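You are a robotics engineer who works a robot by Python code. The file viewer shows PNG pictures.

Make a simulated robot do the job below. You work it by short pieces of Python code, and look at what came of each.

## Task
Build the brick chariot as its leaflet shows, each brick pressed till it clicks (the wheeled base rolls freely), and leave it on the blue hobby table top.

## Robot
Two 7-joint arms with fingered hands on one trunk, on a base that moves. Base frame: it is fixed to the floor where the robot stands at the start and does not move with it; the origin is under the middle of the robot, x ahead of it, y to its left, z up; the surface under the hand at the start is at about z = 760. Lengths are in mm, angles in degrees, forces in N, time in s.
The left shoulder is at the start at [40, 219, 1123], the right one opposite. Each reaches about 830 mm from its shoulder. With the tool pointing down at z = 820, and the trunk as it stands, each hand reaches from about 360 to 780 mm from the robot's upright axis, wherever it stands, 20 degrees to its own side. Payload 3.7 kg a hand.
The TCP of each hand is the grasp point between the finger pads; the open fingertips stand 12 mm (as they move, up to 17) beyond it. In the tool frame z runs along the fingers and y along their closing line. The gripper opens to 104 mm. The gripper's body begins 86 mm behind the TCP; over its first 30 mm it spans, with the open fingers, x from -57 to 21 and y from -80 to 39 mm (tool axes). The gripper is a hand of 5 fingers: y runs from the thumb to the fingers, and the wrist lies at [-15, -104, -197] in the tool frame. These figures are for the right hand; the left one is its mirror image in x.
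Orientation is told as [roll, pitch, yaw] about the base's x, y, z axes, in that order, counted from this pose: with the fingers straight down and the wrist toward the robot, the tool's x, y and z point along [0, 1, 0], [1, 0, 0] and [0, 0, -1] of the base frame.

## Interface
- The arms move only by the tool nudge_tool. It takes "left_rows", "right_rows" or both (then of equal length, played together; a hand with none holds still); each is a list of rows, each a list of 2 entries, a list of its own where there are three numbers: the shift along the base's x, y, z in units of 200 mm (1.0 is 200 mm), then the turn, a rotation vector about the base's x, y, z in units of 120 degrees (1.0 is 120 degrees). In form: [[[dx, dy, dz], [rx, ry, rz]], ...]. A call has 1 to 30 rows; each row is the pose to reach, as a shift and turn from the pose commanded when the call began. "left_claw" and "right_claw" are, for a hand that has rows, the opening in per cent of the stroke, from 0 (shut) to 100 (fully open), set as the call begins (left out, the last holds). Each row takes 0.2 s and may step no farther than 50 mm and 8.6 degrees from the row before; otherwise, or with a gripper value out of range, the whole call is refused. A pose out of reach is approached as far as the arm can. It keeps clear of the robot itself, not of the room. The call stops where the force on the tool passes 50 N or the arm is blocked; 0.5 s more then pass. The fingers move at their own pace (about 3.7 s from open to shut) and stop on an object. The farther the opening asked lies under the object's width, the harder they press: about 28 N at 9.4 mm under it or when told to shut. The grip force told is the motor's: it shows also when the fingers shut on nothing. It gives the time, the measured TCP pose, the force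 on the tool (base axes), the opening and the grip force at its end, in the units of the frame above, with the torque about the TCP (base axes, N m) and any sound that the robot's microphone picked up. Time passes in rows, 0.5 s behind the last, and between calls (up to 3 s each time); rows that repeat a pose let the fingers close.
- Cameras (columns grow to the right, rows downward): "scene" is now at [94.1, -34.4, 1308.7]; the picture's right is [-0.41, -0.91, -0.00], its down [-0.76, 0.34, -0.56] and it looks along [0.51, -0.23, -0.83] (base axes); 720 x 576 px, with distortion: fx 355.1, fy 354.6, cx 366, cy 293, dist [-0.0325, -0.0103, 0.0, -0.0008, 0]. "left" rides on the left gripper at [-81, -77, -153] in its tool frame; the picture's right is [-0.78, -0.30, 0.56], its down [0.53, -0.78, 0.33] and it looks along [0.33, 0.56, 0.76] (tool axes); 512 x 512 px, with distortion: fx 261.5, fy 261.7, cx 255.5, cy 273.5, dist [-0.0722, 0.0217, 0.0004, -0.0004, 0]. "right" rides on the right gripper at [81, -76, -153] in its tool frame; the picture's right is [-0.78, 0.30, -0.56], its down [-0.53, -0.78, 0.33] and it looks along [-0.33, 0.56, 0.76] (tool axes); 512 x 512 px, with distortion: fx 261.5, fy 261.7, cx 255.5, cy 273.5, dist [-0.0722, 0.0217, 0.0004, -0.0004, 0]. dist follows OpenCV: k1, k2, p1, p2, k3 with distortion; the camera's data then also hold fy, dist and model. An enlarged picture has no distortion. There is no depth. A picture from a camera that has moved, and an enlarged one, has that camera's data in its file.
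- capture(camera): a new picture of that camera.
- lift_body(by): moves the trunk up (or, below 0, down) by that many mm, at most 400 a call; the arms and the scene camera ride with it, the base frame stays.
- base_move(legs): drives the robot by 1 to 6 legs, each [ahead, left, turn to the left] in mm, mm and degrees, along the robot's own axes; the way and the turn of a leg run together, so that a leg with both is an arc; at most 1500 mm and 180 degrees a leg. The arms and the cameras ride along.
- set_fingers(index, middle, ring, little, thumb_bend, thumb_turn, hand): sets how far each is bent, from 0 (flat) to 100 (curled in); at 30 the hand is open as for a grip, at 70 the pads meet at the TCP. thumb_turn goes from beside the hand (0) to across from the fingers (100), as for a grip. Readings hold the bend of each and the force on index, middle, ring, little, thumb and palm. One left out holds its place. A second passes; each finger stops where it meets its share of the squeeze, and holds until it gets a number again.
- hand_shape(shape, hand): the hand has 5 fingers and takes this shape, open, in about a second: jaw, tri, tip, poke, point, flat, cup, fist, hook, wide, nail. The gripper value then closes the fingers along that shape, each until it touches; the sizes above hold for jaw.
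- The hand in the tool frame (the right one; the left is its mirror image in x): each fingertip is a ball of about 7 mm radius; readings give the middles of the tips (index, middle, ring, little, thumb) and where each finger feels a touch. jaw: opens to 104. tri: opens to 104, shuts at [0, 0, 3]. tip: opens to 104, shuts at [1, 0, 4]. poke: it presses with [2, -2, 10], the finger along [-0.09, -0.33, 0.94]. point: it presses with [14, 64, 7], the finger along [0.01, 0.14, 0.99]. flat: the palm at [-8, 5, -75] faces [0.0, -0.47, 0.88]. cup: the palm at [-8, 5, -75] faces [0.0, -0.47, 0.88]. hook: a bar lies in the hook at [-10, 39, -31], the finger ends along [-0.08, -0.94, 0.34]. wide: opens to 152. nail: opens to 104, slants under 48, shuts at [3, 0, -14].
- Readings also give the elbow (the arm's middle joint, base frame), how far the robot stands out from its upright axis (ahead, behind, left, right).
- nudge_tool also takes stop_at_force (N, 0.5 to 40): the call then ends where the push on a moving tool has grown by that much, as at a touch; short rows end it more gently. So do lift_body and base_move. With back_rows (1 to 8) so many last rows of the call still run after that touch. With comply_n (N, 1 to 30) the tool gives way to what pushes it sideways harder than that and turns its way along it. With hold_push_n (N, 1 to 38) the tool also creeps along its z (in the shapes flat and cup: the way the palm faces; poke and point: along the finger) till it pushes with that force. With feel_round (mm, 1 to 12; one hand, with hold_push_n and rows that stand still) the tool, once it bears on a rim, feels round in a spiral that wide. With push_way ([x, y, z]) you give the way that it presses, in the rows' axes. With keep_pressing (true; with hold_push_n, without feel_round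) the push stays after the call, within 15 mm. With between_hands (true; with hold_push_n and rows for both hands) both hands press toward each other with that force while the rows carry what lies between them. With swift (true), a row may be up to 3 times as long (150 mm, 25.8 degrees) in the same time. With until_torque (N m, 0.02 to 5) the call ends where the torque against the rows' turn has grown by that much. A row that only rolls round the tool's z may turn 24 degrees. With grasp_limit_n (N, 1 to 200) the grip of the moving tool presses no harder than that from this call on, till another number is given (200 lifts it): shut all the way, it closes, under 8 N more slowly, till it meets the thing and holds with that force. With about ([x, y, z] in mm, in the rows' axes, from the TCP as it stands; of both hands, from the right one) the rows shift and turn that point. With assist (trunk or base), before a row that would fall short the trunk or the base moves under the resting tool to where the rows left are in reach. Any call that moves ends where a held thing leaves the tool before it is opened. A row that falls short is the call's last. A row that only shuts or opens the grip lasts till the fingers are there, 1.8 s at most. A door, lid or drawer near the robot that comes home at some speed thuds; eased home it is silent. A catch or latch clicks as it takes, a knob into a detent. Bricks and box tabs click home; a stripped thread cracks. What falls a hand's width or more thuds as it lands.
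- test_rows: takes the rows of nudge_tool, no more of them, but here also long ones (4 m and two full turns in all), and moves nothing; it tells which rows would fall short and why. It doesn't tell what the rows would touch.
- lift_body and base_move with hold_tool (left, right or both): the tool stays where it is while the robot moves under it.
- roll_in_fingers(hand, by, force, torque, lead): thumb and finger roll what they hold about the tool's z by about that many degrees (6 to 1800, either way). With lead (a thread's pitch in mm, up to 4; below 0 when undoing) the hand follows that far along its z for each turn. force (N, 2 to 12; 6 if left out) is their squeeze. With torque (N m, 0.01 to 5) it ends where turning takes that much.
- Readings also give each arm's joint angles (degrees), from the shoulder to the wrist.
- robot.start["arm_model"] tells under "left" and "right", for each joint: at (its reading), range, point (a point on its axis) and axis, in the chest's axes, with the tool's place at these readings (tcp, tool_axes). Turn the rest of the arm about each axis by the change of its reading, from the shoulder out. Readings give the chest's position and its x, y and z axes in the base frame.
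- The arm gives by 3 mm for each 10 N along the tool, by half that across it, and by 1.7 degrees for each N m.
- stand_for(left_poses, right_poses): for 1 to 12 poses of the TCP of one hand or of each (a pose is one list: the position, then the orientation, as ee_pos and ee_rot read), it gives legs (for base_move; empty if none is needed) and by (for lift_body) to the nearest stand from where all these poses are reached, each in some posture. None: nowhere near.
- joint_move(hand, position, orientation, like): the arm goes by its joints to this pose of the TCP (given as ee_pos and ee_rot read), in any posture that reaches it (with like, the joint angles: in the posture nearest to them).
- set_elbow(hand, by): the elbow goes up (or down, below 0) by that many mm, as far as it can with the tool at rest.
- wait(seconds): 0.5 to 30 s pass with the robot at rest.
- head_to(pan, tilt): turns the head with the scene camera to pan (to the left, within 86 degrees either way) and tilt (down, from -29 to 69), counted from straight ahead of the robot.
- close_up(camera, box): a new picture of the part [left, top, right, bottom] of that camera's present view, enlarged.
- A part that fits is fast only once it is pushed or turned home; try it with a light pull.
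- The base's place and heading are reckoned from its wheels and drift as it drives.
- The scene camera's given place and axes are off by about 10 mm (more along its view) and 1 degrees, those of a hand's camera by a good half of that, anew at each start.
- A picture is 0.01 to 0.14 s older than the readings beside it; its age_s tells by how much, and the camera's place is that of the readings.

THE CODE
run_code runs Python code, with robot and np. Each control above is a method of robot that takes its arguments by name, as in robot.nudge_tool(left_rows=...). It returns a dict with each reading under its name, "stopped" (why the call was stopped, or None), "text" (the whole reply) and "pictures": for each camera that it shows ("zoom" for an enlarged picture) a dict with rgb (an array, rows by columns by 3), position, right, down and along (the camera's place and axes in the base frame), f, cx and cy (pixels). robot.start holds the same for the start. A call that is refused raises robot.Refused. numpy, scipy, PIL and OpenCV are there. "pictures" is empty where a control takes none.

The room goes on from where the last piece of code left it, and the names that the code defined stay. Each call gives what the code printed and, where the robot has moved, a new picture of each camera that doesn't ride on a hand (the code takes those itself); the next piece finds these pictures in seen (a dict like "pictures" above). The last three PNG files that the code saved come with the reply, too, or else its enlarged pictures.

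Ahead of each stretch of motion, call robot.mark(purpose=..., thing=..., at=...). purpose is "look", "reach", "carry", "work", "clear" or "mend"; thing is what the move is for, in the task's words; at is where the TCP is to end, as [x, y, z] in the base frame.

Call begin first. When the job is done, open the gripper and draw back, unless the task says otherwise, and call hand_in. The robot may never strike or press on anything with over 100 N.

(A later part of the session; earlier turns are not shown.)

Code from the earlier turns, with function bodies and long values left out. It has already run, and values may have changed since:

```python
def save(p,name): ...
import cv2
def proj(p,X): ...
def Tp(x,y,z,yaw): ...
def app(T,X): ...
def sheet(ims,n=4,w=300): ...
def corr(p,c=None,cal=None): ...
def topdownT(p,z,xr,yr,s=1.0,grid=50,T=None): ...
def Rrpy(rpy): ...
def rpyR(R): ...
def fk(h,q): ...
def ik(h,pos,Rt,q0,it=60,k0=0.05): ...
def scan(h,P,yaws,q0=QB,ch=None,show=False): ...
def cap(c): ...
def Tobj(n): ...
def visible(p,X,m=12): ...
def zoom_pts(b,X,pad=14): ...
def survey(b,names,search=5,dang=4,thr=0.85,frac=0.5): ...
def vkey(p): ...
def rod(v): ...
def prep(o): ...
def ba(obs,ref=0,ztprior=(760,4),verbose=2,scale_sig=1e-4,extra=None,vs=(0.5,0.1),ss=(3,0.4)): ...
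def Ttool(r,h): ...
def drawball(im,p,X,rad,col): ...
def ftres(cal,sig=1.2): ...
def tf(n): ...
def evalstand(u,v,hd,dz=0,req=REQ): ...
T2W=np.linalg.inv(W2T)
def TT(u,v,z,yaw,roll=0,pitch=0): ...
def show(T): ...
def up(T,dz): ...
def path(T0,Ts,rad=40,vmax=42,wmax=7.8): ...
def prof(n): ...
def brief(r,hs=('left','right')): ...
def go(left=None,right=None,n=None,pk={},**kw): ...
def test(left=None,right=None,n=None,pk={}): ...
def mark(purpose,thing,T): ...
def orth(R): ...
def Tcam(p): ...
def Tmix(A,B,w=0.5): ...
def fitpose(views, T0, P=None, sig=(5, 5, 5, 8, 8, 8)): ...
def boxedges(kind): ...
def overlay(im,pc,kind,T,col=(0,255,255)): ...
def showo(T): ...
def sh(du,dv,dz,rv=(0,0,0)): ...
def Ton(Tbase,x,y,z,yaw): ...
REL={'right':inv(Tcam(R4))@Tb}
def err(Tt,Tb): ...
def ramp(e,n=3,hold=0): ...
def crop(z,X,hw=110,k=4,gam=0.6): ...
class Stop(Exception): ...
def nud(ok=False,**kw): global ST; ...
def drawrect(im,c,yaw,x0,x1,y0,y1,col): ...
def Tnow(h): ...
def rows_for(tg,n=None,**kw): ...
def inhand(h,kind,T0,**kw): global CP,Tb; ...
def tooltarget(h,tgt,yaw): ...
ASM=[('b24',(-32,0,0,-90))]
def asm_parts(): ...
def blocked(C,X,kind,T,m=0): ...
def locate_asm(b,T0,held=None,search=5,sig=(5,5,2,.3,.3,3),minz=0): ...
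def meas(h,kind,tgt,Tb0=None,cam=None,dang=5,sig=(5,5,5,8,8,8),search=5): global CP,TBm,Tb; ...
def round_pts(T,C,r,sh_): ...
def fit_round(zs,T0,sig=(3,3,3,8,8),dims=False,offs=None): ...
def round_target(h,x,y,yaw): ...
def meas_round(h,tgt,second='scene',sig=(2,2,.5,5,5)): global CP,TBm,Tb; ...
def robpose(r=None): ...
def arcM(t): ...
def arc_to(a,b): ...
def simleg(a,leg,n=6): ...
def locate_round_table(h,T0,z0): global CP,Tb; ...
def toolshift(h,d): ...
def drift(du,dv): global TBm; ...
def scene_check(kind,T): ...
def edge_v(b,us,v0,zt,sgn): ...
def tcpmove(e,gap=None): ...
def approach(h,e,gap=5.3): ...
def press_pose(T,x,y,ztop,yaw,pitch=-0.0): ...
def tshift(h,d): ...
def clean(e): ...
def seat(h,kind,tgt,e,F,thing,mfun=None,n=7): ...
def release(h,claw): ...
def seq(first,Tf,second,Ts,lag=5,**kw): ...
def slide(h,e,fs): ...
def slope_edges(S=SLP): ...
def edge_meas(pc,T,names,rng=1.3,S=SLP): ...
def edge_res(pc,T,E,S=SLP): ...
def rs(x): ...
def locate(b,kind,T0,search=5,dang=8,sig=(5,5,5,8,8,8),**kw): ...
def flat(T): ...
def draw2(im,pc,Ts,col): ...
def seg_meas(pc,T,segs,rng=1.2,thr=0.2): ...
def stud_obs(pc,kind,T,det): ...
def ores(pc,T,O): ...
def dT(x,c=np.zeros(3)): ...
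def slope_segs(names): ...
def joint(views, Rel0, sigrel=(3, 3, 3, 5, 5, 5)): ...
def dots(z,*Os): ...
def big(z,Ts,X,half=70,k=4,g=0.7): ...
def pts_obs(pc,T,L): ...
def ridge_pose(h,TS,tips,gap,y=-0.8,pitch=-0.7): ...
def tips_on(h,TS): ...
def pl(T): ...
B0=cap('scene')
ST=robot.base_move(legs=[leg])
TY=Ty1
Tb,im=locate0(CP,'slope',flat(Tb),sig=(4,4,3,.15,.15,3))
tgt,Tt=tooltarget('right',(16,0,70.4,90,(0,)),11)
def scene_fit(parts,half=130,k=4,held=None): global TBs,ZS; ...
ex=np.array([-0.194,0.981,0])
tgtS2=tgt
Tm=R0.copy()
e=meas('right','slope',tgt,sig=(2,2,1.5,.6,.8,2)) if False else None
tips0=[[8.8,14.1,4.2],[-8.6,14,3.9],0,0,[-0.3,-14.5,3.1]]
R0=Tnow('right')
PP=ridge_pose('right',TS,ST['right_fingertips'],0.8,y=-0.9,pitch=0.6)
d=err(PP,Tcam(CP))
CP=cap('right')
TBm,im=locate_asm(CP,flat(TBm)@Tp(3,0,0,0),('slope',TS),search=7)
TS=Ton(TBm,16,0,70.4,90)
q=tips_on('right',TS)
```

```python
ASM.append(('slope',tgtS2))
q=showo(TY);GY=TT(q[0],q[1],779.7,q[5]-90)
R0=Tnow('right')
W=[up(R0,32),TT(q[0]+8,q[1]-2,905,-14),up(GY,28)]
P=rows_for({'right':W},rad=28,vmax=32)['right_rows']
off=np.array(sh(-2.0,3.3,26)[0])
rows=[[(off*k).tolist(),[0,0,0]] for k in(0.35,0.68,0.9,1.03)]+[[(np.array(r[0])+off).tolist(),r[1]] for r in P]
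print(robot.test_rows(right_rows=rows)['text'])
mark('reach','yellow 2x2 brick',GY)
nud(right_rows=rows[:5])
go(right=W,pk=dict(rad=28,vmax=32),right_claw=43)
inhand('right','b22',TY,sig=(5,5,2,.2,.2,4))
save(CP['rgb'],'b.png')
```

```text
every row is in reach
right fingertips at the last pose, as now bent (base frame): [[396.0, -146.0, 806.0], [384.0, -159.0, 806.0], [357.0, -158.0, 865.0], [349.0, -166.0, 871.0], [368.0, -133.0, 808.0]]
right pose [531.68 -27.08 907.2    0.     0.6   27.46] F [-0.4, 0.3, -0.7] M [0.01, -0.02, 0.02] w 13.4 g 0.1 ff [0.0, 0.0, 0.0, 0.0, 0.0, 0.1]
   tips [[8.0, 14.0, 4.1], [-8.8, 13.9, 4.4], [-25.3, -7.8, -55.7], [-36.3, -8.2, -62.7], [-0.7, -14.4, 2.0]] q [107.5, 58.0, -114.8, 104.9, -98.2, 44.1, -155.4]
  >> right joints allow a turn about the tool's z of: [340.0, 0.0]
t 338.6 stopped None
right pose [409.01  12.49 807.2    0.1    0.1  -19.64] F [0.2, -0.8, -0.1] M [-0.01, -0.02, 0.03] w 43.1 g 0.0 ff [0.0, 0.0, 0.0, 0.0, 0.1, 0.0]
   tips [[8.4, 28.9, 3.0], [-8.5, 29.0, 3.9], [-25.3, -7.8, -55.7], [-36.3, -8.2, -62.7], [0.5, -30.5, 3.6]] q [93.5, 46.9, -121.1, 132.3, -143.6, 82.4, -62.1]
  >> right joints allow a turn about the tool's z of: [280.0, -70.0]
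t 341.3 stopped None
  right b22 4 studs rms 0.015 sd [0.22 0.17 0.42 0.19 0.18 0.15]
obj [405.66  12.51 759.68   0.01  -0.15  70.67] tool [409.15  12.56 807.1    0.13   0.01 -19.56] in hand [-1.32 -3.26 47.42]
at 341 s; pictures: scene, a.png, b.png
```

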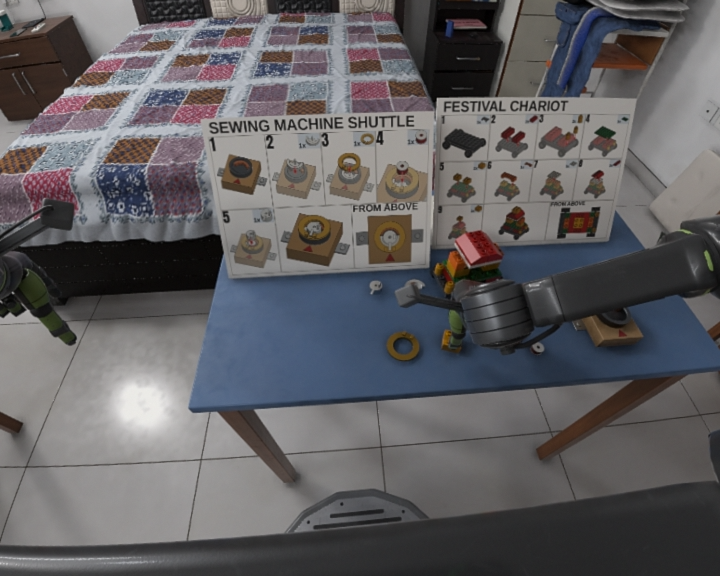

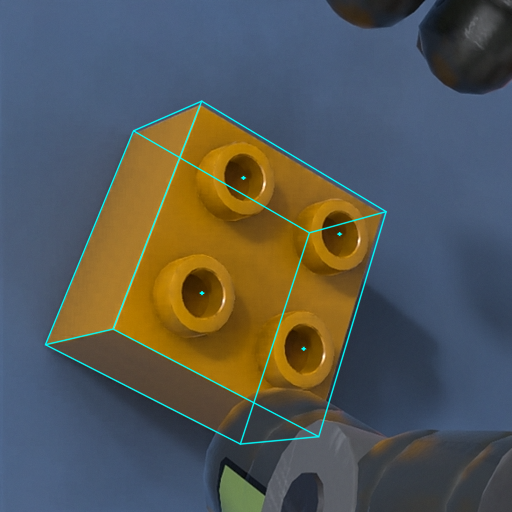

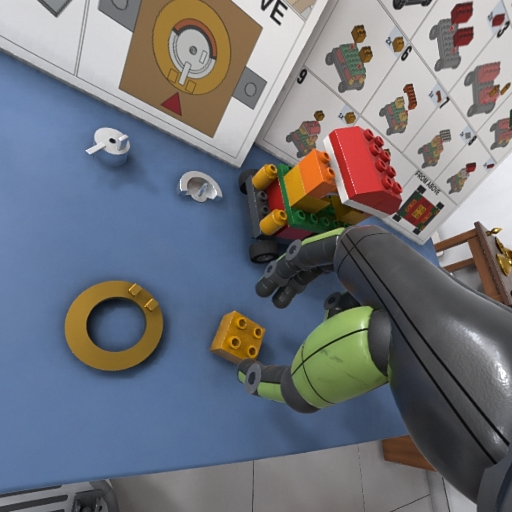

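```python
d=toolshift('right',REL['right'][:3,3]-[0,-0.6,19.6]);print(d)
nud(right_rows=[sh(d[0]*a,d[1]*a,d[2]*k) for a,k in[(0.7,0.3),(1,0.65),(1,0.9),(1,1)]])
inhand('right','b22',Tb,sig=(4,4,2,.2,.2,3));ih=REL['right'][:3,3]
assert np.abs(ih-[0,-0.5,19.2]).max()<3
nud(right_rows=[sh(*(0.8*toolshift('right',ih-[0,-0.5,19.2])))]*4,right_claw=0)
inhand('right','b22',flat(Tb),sig=(4,4,2,.5,.5,3))
b=cap('scene');TBm,im=locate_asm(b,flat(TBm),search=7,minz=80);print(showo(TBm));save(im,'b.png')
```

```text
[ -2.94  -0.29 -27.82]
right pose [404.7   12.97 779.3    0.1    0.   -19.44] F [0.8, -0.8, 0.1] M [-0.02, -0.02, 0.0] w 43.1 g 0.1 ff [0.0, 0.0, 0.0, 0.1, 0.0, 0.0]
   tips [[8.4, 28.9, 3.0], [-8.5, 29.0, 3.9], [-25.3, -7.8, -55.7], [-36.3, -8.2, -62.7], [0.5, -30.5, 3.6]] q [89.3, 45.7, -122.9, 130.5, -148.5, 81.7, -59.8]
  >> right joints allow a turn about the tool's z of: [280.0, -70.0]
t 342.4 stopped None
  right b22 4 studs rms 0.019 sd [0.23 0.19 0.37 0.19 0.18 0.16]
obj [406.52  12.62 760.06  -0.01  -0.04  70.71] tool [405.46  12.78 779.56   0.04   0.06 -19.39] in hand [ 0.18  1.07 19.5 ]
right pose [406.33  13.21 779.2    0.1    0.   -19.44] F [-0.8, -0.9, 0.2] M [-0.01, 0.02, -0.02] w 25.1 g 28.1 ff [13.4, 11.6, 0.0, 0.0, 24.9, 0.1]
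   tips [[8.5, 20.3, 3.6], [-9.0, 19.7, 3.0], [-24.3, -6.7, -57.8], [-35.6, -8.1, -63.6], [0.1, -19.0, 3.3]] q [89.4, 45.8, -122.8, 130.2, -148.4, 81.4, -60.0]
  >> left_mean force: [-0.06, -0.08, 0.45]
  >> right_mean force: [0.23, -0.05, 0.35]
  >> right_touch: [[8.7, 16.7, 3.9], [-8.8, 16.0, 3.7], -, -, [-0.6, -16.2, 3.3]]
  >> right joints allow a turn about the tool's z of: [280.0, -60.0]
t 343.6 stopped None
  right b22 4 studs rms 0.013 sd [0.25 0.2  0.4  0.31 0.3  0.17]
obj [406.52  13.56 760.33  -0.09   0.49  71.  ] tool [407.21  13.39 779.24   0.07  -0.03 -19.48] in hand [-0.09 -0.71 18.91]
  scene asm 10 of 10 rms 0.018 sd [0.24 0.29 0.33 0.09 0.09 0.07]
[539.59 -48.86 760.84  -0.11   0.13 101.33]
at 344 s; pictures: scene, a.png, b.png
```

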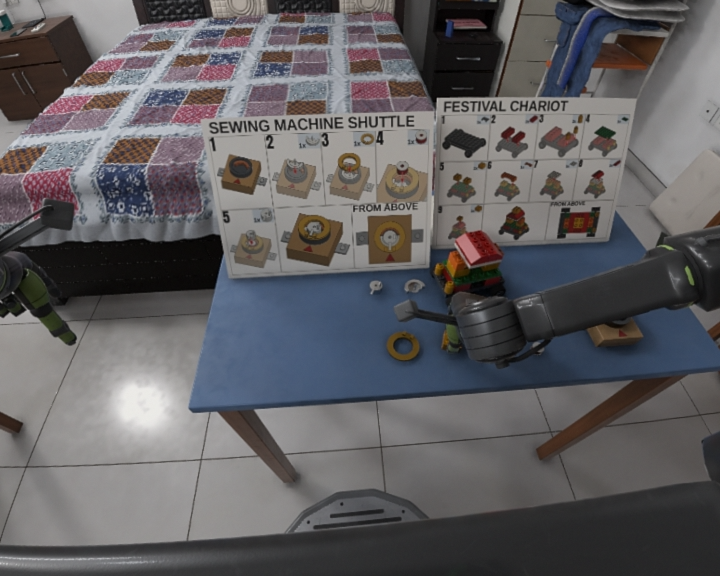

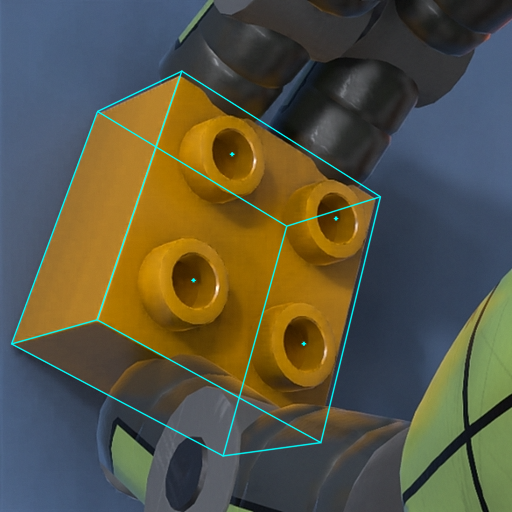

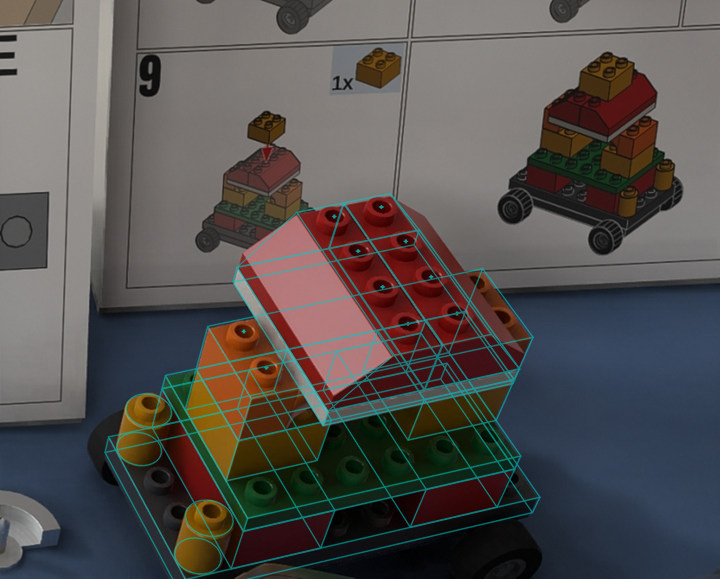

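```python
TBm=flat(TBm)
tgt,Tt=tooltarget('right',(0,0,89.6,0,(0,90,180,270)),11);s=show(Tt);print(tgt,s)
W=[TT(415,10,925,-5),TT(s[0]-25,s[1]+6,s[2]+30,s[5]-1),up(Tt,14)]
mark('carry','yellow 2x2 brick',Tt)
go(right=W,pk=dict(rad=45,vmax=34))
e=meas('right','b22',tgt,sig=(2,2,1,1,1,3))
save(CP['rgb'],'c.png')
scene_fit([('b22',(0,0,89.6-e[2],0))],held=('b22',Tb),half=190,k=3)
```

```text
(0, 0, 89.6, 0) [540.14 -48.77 901.02   0.31  -0.46  10.84]
right pose [539.17 -50.06 914.2    0.5   -0.5   11.06] F [0.7, -0.4, 0.6] M [0.0, -0.01, -0.01] w 23.3 g 28.2 ff [14.2, 13.3, 0.0, 0.0, 27.6, 0.0]
   tips [[8.9, 20.1, 3.5], [-8.9, 20.0, 3.8], [-24.7, -5.2, -65.5], [-37.4, -5.7, -71.0], [0.1, -19.0, 3.3]] q [109.5, 58.9, -116.7, 107.1, -110.0, 48.5, -132.6]
  >> right_touch: [[8.3, 15.9, 4.3], [-9.5, 16.0, 3.2], -, -, [0.4, -15.7, 2.9]]
  >> right joints allow a turn about the tool's z of: [330.0, -20.0]
t 346.2 stopped None
  right b22 4 studs rms 0.007 sd [0.24 0.2  0.39 0.34 0.33 0.17]
  right asm 9 of 9 rms 0.043 sd [0.04 0.06 0.18 0.05 0.05 0.06]
ERR [ -0.6    2.07 -13.06   0.24  -0.26  -0.49] base [539.06 -48.65 761.38   0.03   0.02 101.39] in hand [[-0.3  -0.41 19.14]] tool [539.93 -50.6  914.85   0.5   -0.48  11.04]
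  scene asm 13 of 15 rms 0.038 sd [0.12 0.15 0.2  0.04 0.03 0.04]
at 346 s; pictures: scene, a.png, c.png, b.png
```

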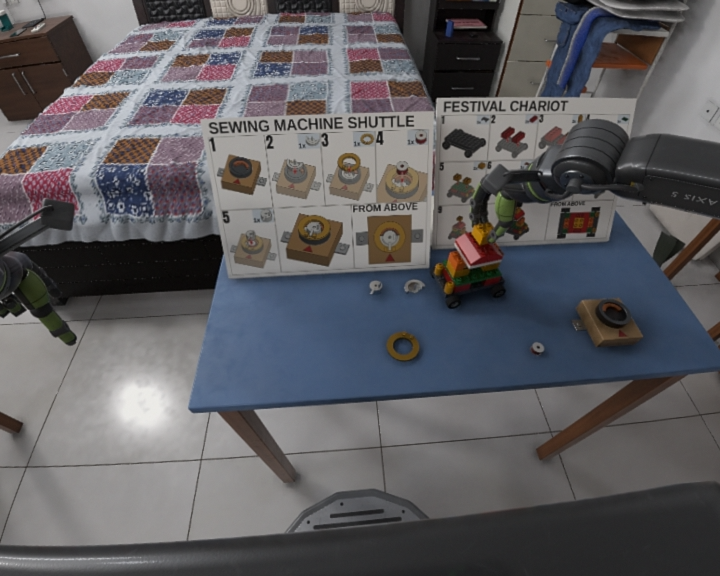

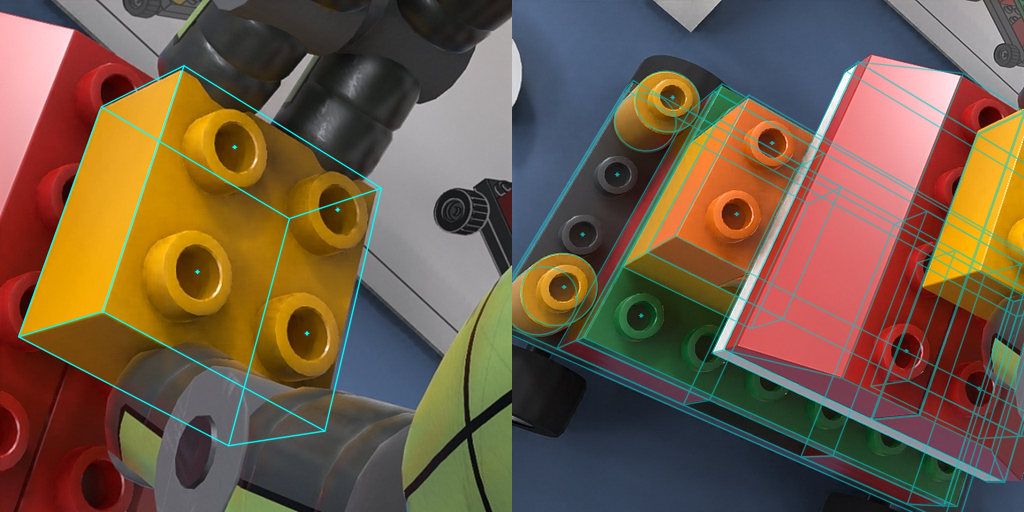

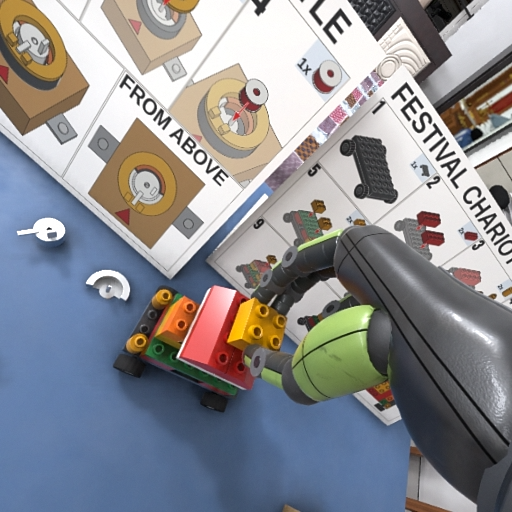

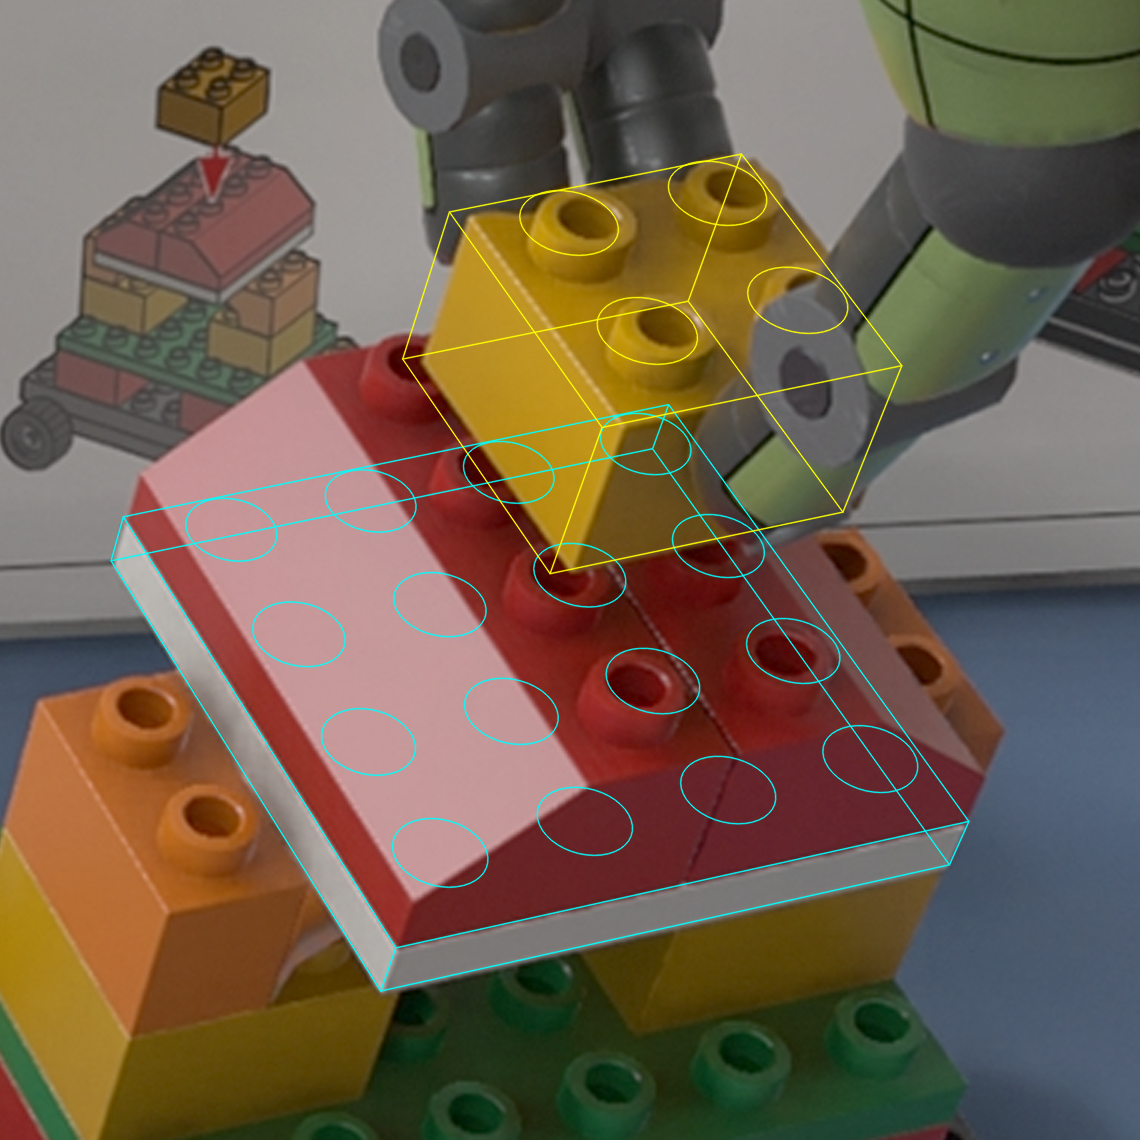

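```python
e=seat('right','b22',tgt,e,25,'yellow 2x2 brick',mfun=lambda:meas('right','b22',tgt,sig=(2,2,2,1,1,3)),n=6)
scene_fit([('b22',(0,0,89.6,0))],held=('b22',Tb),half=190,k=3)
```

```text
right pose [538.35 -48.35 906.7    0.4   -0.3   10.56] F [0.4, -1.0, -0.4] M [-0.02, 0.01, 0.0] w 23.3 g 28.1 ff [14.7, 12.9, 0.0, 0.1, 27.8, 0.0]
   tips [[8.9, 20.1, 3.5], [-8.9, 20.0, 3.8], [-25.4, -4.1, -65.8], [-37.4, -5.7, -71.0], [0.1, -19.0, 3.3]] q [108.5, 58.6, -116.9, 107.4, -112.0, 48.2, -130.5]
  >> right_touch: [[9.3, 17.1, 4.1], [-8.7, 16.2, 2.9], -, -, [-0.1, -15.9, 3.2]]
  >> right joints allow a turn about the tool's z of: [330.0, -20.0]
t 347.1 stopped None
  right b22 4 studs rms 0.004 sd [0.25 0.21 0.41 0.34 0.34 0.17]
  right asm 8 of 9 rms 0.024 sd [0.05 0.06 0.2  0.05 0.06 0.07]
ERR [-0.1  -0.29 -5.93  0.09 -0.26  0.05] base [540.87 -48.17 759.93   0.03   0.01 101.5 ] in hand [[-0.15 -0.45 19.15]] tool [541.26 -47.9  906.27   0.48  -0.55  10.55]
right pose [538.89 -45.74 898.2    0.7   -1.4   10.46] F [-3.1, 1.0, 22.7] M [0.05, 0.13, -0.03] w 23.6 g 28.1 ff [14.9, 13.7, 0.1, 0.0, 31.8, 0.1]
   tips [[8.9, 18.4, 4.1], [-9.6, 19.6, 3.0], [-25.4, -4.1, -65.8], [-37.4, -5.7, -71.0], [0.2, -21.0, 2.2]] q [106.7, 58.4, -116.7, 107.2, -114.4, 46.7, -129.0]
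  >> left_mean force: [-0.2, -0.06, 0.26]
  >> right_mean force: [-1.27, 0.19, 15.49]
  >> right_touch: [[9.0, 14.5, 3.8], [-9.1, 15.6, 3.0], -, -, [0.0, -14.9, 3.0]]
  >> right joints allow a turn about the tool's z of: [330.0, -20.0]
  >> heard: click
t 348.5 stopped None
  right b22 4 studs rms 0.009 sd [0.26 0.21 0.41 0.34 0.33 0.17]
  right asm 9 of 10 rms 0.036 sd [0.05 0.06 0.19 0.05 0.05 0.06]
ERR [-0.15  0.2   0.23  0.11 -0.01  0.12] base [539.24 -45.59 760.46  -0.03   0.09 101.61] in hand [[-0.18 -1.24 17.48]] tool [540.39 -45.56 898.99   0.54  -1.36  10.71]
  scene asm 12 of 15 rms 0.052 sd [0.15 0.18 0.24 0.05 0.04 0.05]
at 349 s; pictures: scene, a.png, b.png
```

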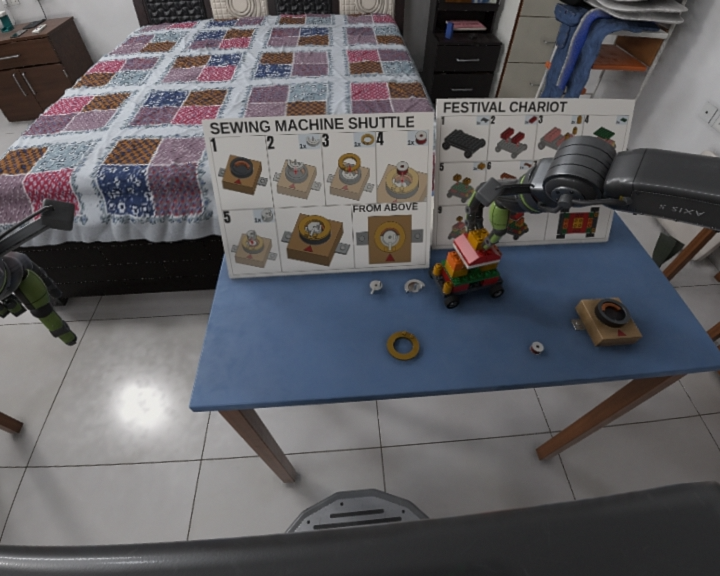

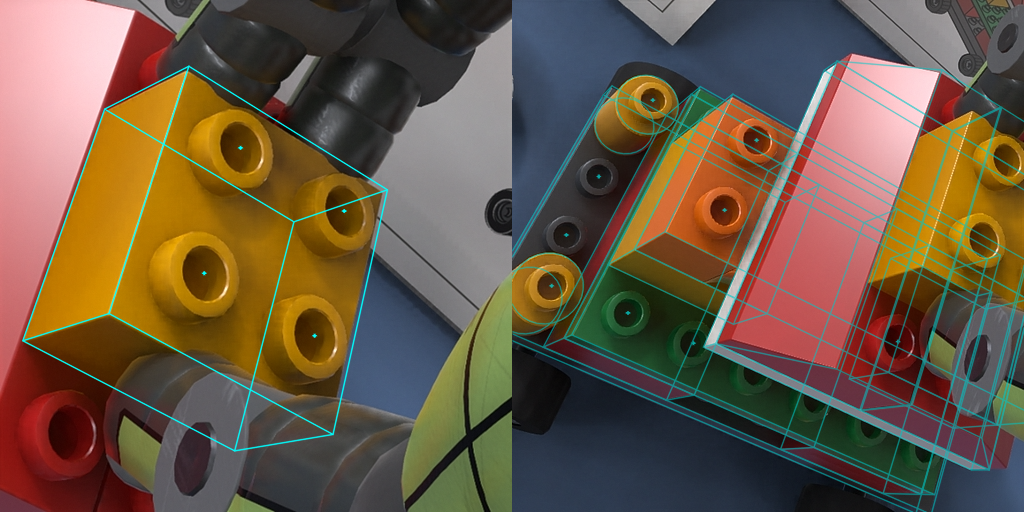

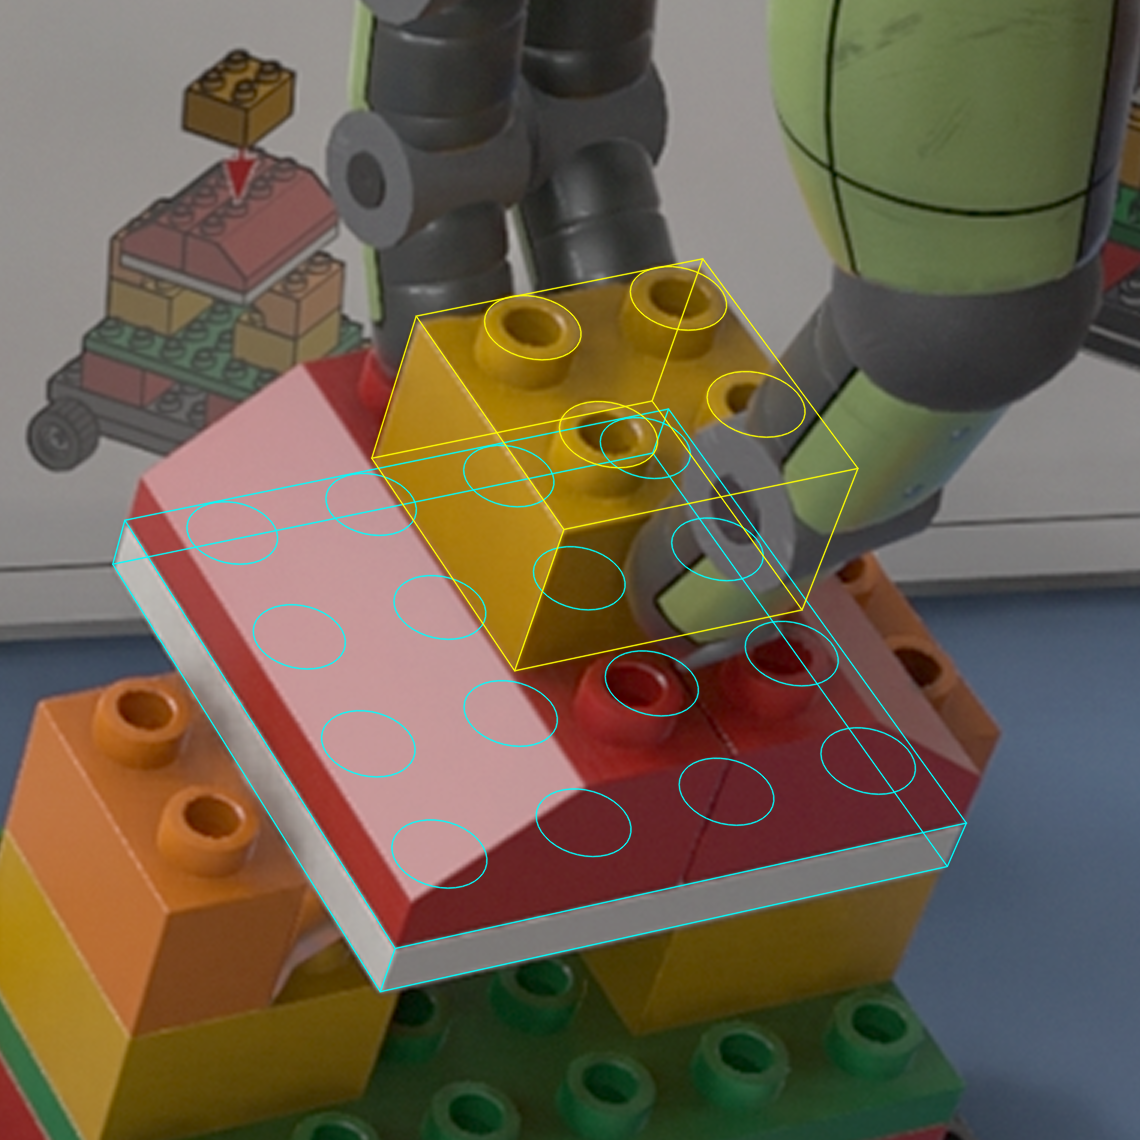

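```python
ASM.append(('b22',tgt))
PK=TT(410,-250,955,-10)
mark('clear','chariot',PK)
release('right',46)
R0=Tnow('right')
go(right=[up(R0,52),PK],pk=dict(rad=22,vmax=34),right_claw=85)
b=cap('scene');TBm,im=locate_asm(b,flat(TBm),search=7);print(showo(TBm))
Xall=app(TBm,[[x,y,zz] for x in(-66,66) for y in(-50,50) for zz in(0,60)]+[[0,0,150]])
ims=[]
for c in('scene','right'):
    b=cap(c);z=zoom_pts(b,Xall,pad=4)
    save(cv2.resize((255*(z['rgb']/255.)**0.7).astype(np.uint8),None,fx=1.8,fy=1.8,interpolation=cv2.INTER_CUBIC),c+'_end.png')
save(im,'a.png')
```

```text
right pose [539.32 -47.29 902.     0.5   -0.6   10.46] F [1.4, -1.0, 2.3] M [-0.01, -0.02, -0.01] w 23.4 g 28.0 ff [15.4, 13.6, 0.0, 0.0, 27.4, 0.0]
   tips [[8.9, 18.4, 4.1], [-9.6, 19.6, 3.0], [-25.4, -4.1, -65.8], [-37.4, -5.7, -71.0], [0.2, -21.0, 2.2]] q [107.3, 58.7, -116.5, 107.5, -113.3, 47.9, -129.8]
  >> right_touch: [[8.8, 14.4, 3.8], [-8.6, 16.6, 3.3], -, -, [0.4, -15.9, 1.9]]
  >> right joints allow a turn about the tool's z of: [330.0, -20.0]
t 349.3 stopped None
right pose [539.5  -48.52 901.     0.6   -0.5   10.36] F [-0.6, -0.3, -0.4] M [0.02, 0.01, 0.02] w 47.9 g 0.1 ff [0.0, 0.1, 0.1, 0.0, 0.0, 0.0]
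   tips [[9.0, 31.9, 3.7], [-9.0, 32.8, 3.9], [-25.3, -5.5, -61.6], [-37.1, -6.7, -67.1], [-0.1, -32.6, 3.0]] q [107.3, 58.6, -116.4, 107.4, -112.9, 48.0, -130.1]
  >> right joints allow a turn about the tool's z of: [330.0, -20.0]
t 350.3 stopped None
right pose [ 409.94 -250.38  955.2    -0.1    -0.1   -10.14] F [0.3, 0.0, 0.6] M [0.0, 0.0, -0.01] w 88.8 g 0.0 ff [0.0, 0.0, 0.1, 0.0, 0.2, 0.0]
   tips [[9.3, 51.2, 3.5], [-9.2, 50.7, 3.8], [-24.7, -7.1, -55.3], [-36.3, -8.7, -62.3], [-0.3, -52.0, 2.8]] q [122.4, 98.7, -111.9, 119.0, -109.1, 69.7, -146.4]
  >> right joints allow a turn about the tool's z of: [330.0, -10.0]
t 353.5 stopped None
  scene asm 17 of 19 rms 0.041 sd [0.11 0.13 0.17 0.04 0.03 0.04]
[539.22 -48.17 760.93  -0.05   0.16 101.41]
at 354 s; pictures: scene, scene_end.png, right_end.png, a.png
```

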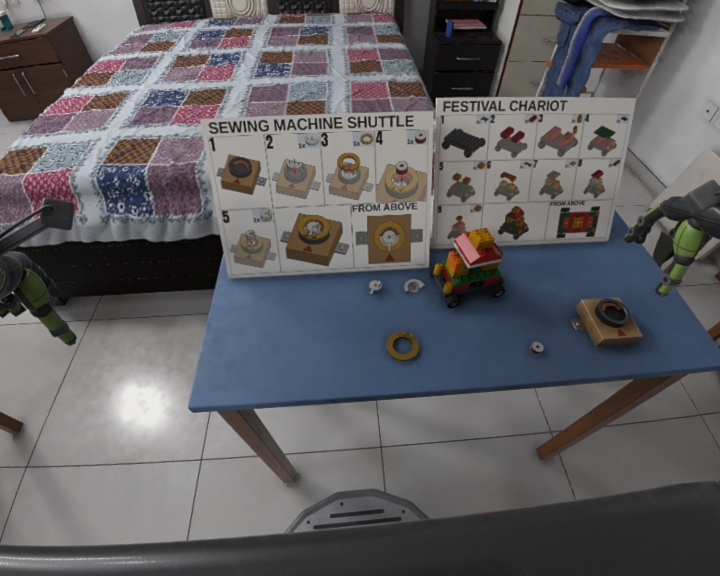

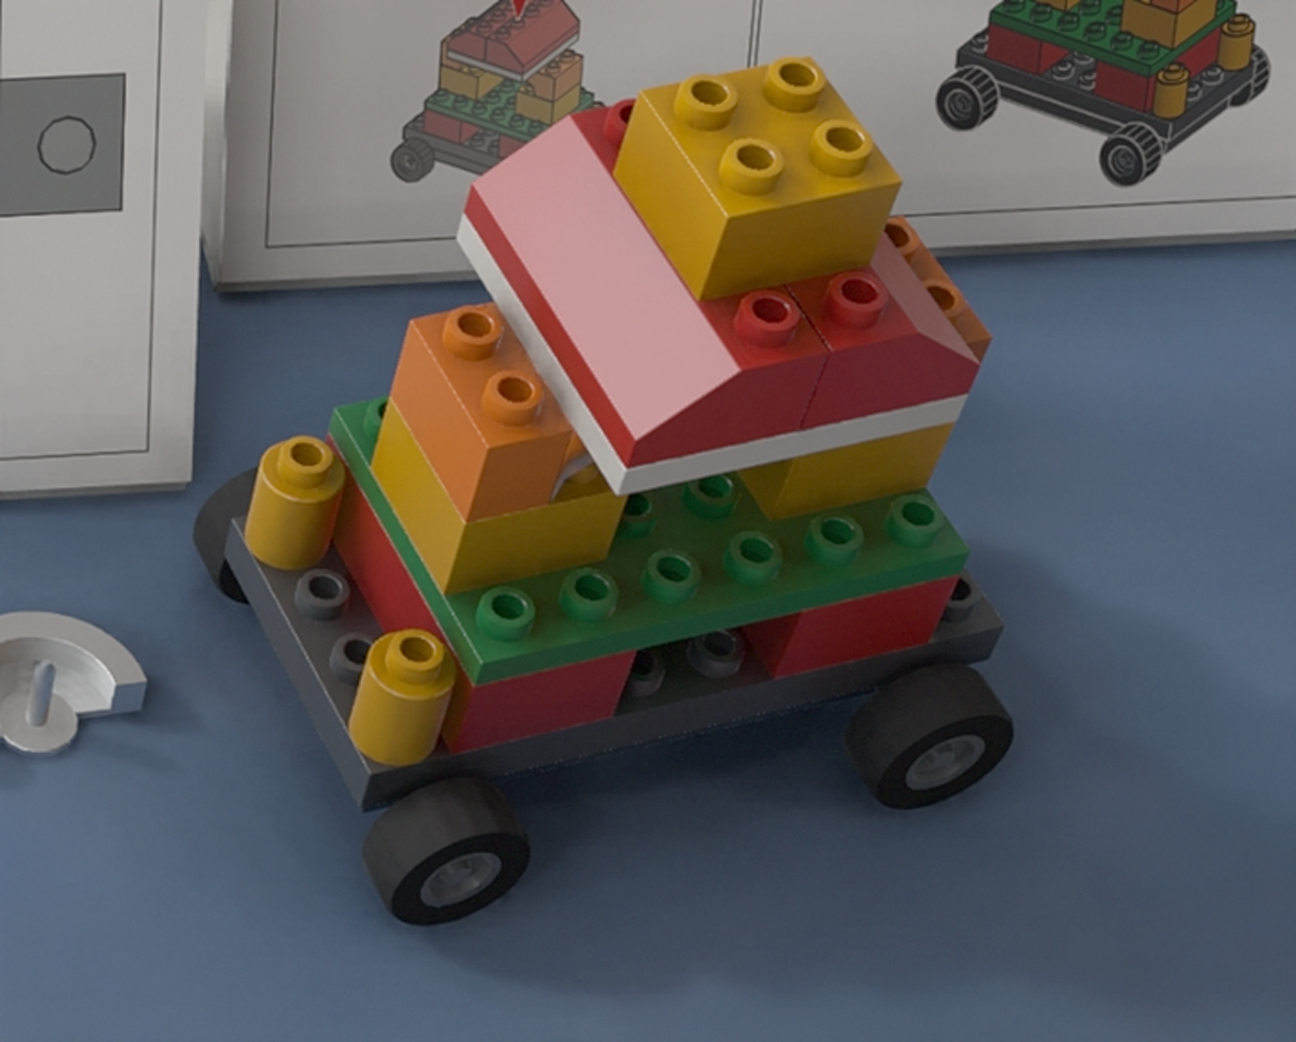

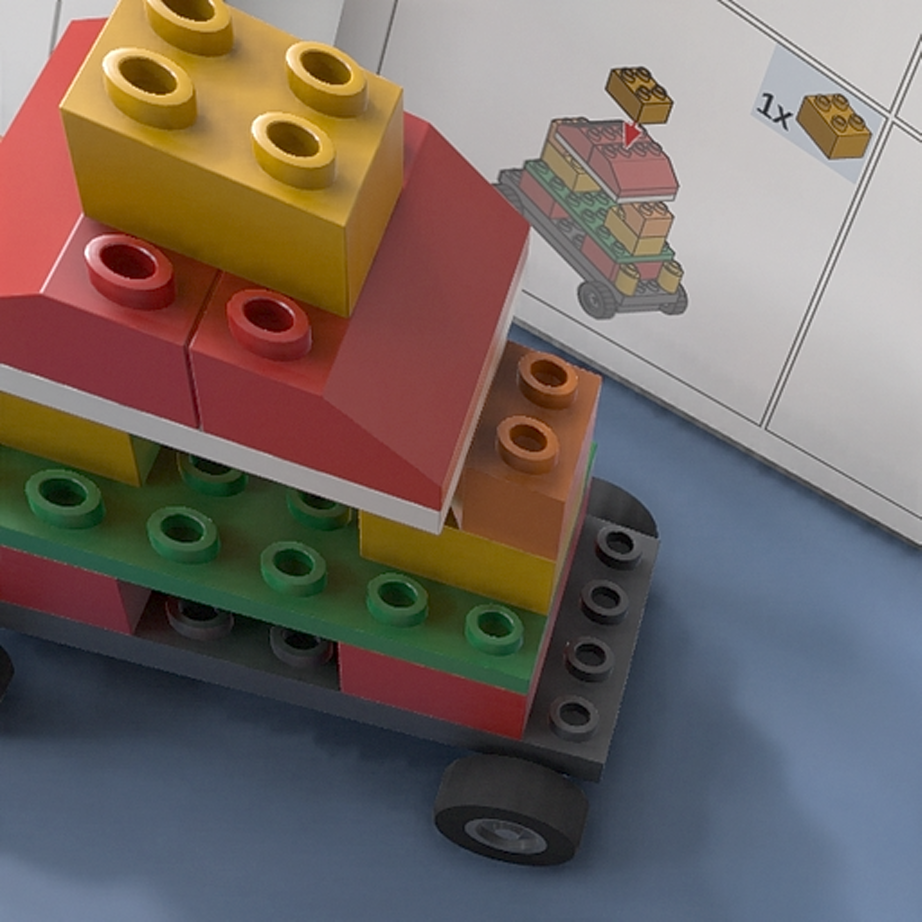

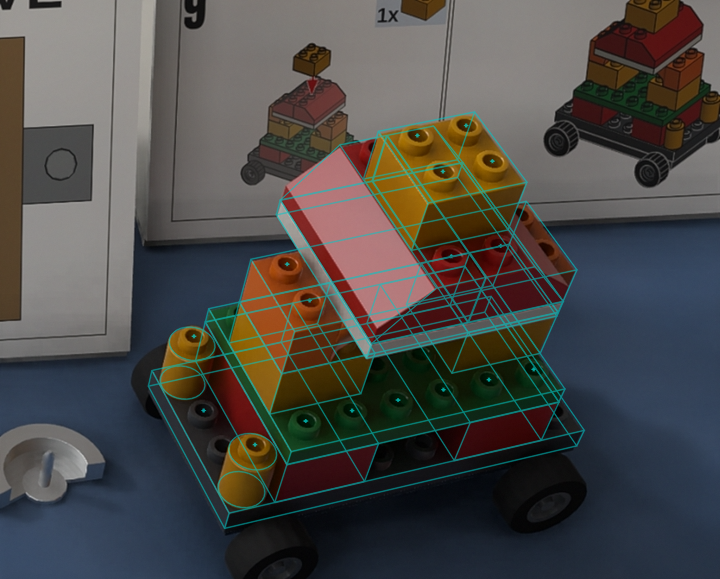

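```python
def topdown(p,u0,u1,v0,v1,s,zz=766):
    pc=corr(p);U,V=np.meshgrid(np.arange(u1,u0,-1/s),np.arange(v1,v0,-1/s),indexing='ij')
    uv=proj(pc,app(T2W,np.c_[U.ravel(),V.ravel(),np.full(U.size,zz)])).astype(np.float32)
    im=cv2.remap(p['rgb'],uv[:,0].reshape(U.shape),uv[:,1].reshape(U.shape),cv2.INTER_CUBIC);return (255*(im/255.)**0.75).astype(np.uint8)
p0=dict(robot.start['pictures']['scene']);p0['cam']='scene';p1=cap('scene')
save(np.vstack([topdown(p,300,720,-520,500,1.3) for p in(p0,p1)]),'a.png')
save(np.hstack([topdown(p,500,600,20,170,3.5) for p in(p0,B0,p1)]),'b.png')
```

```text
at 354 s; pictures: a.png, b.png
```

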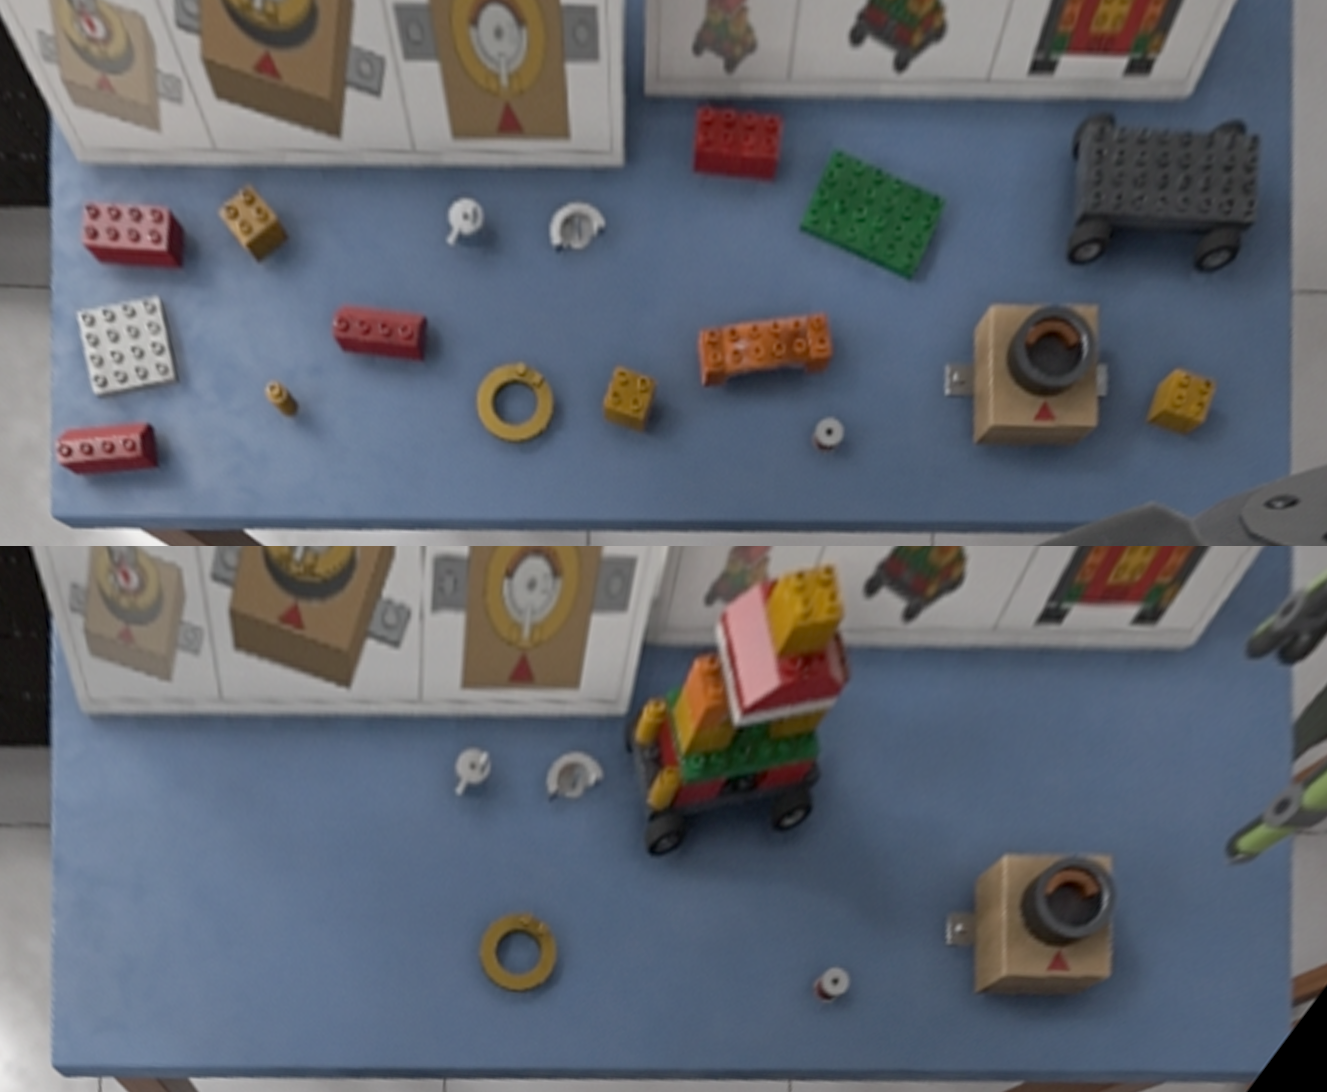

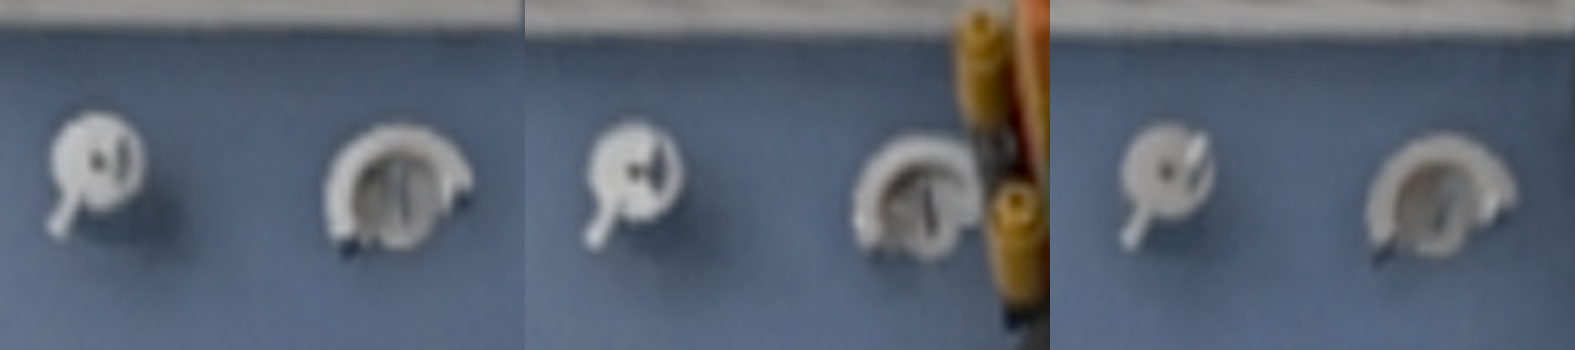

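Request:
hand_in()

```text
Handed in.
```

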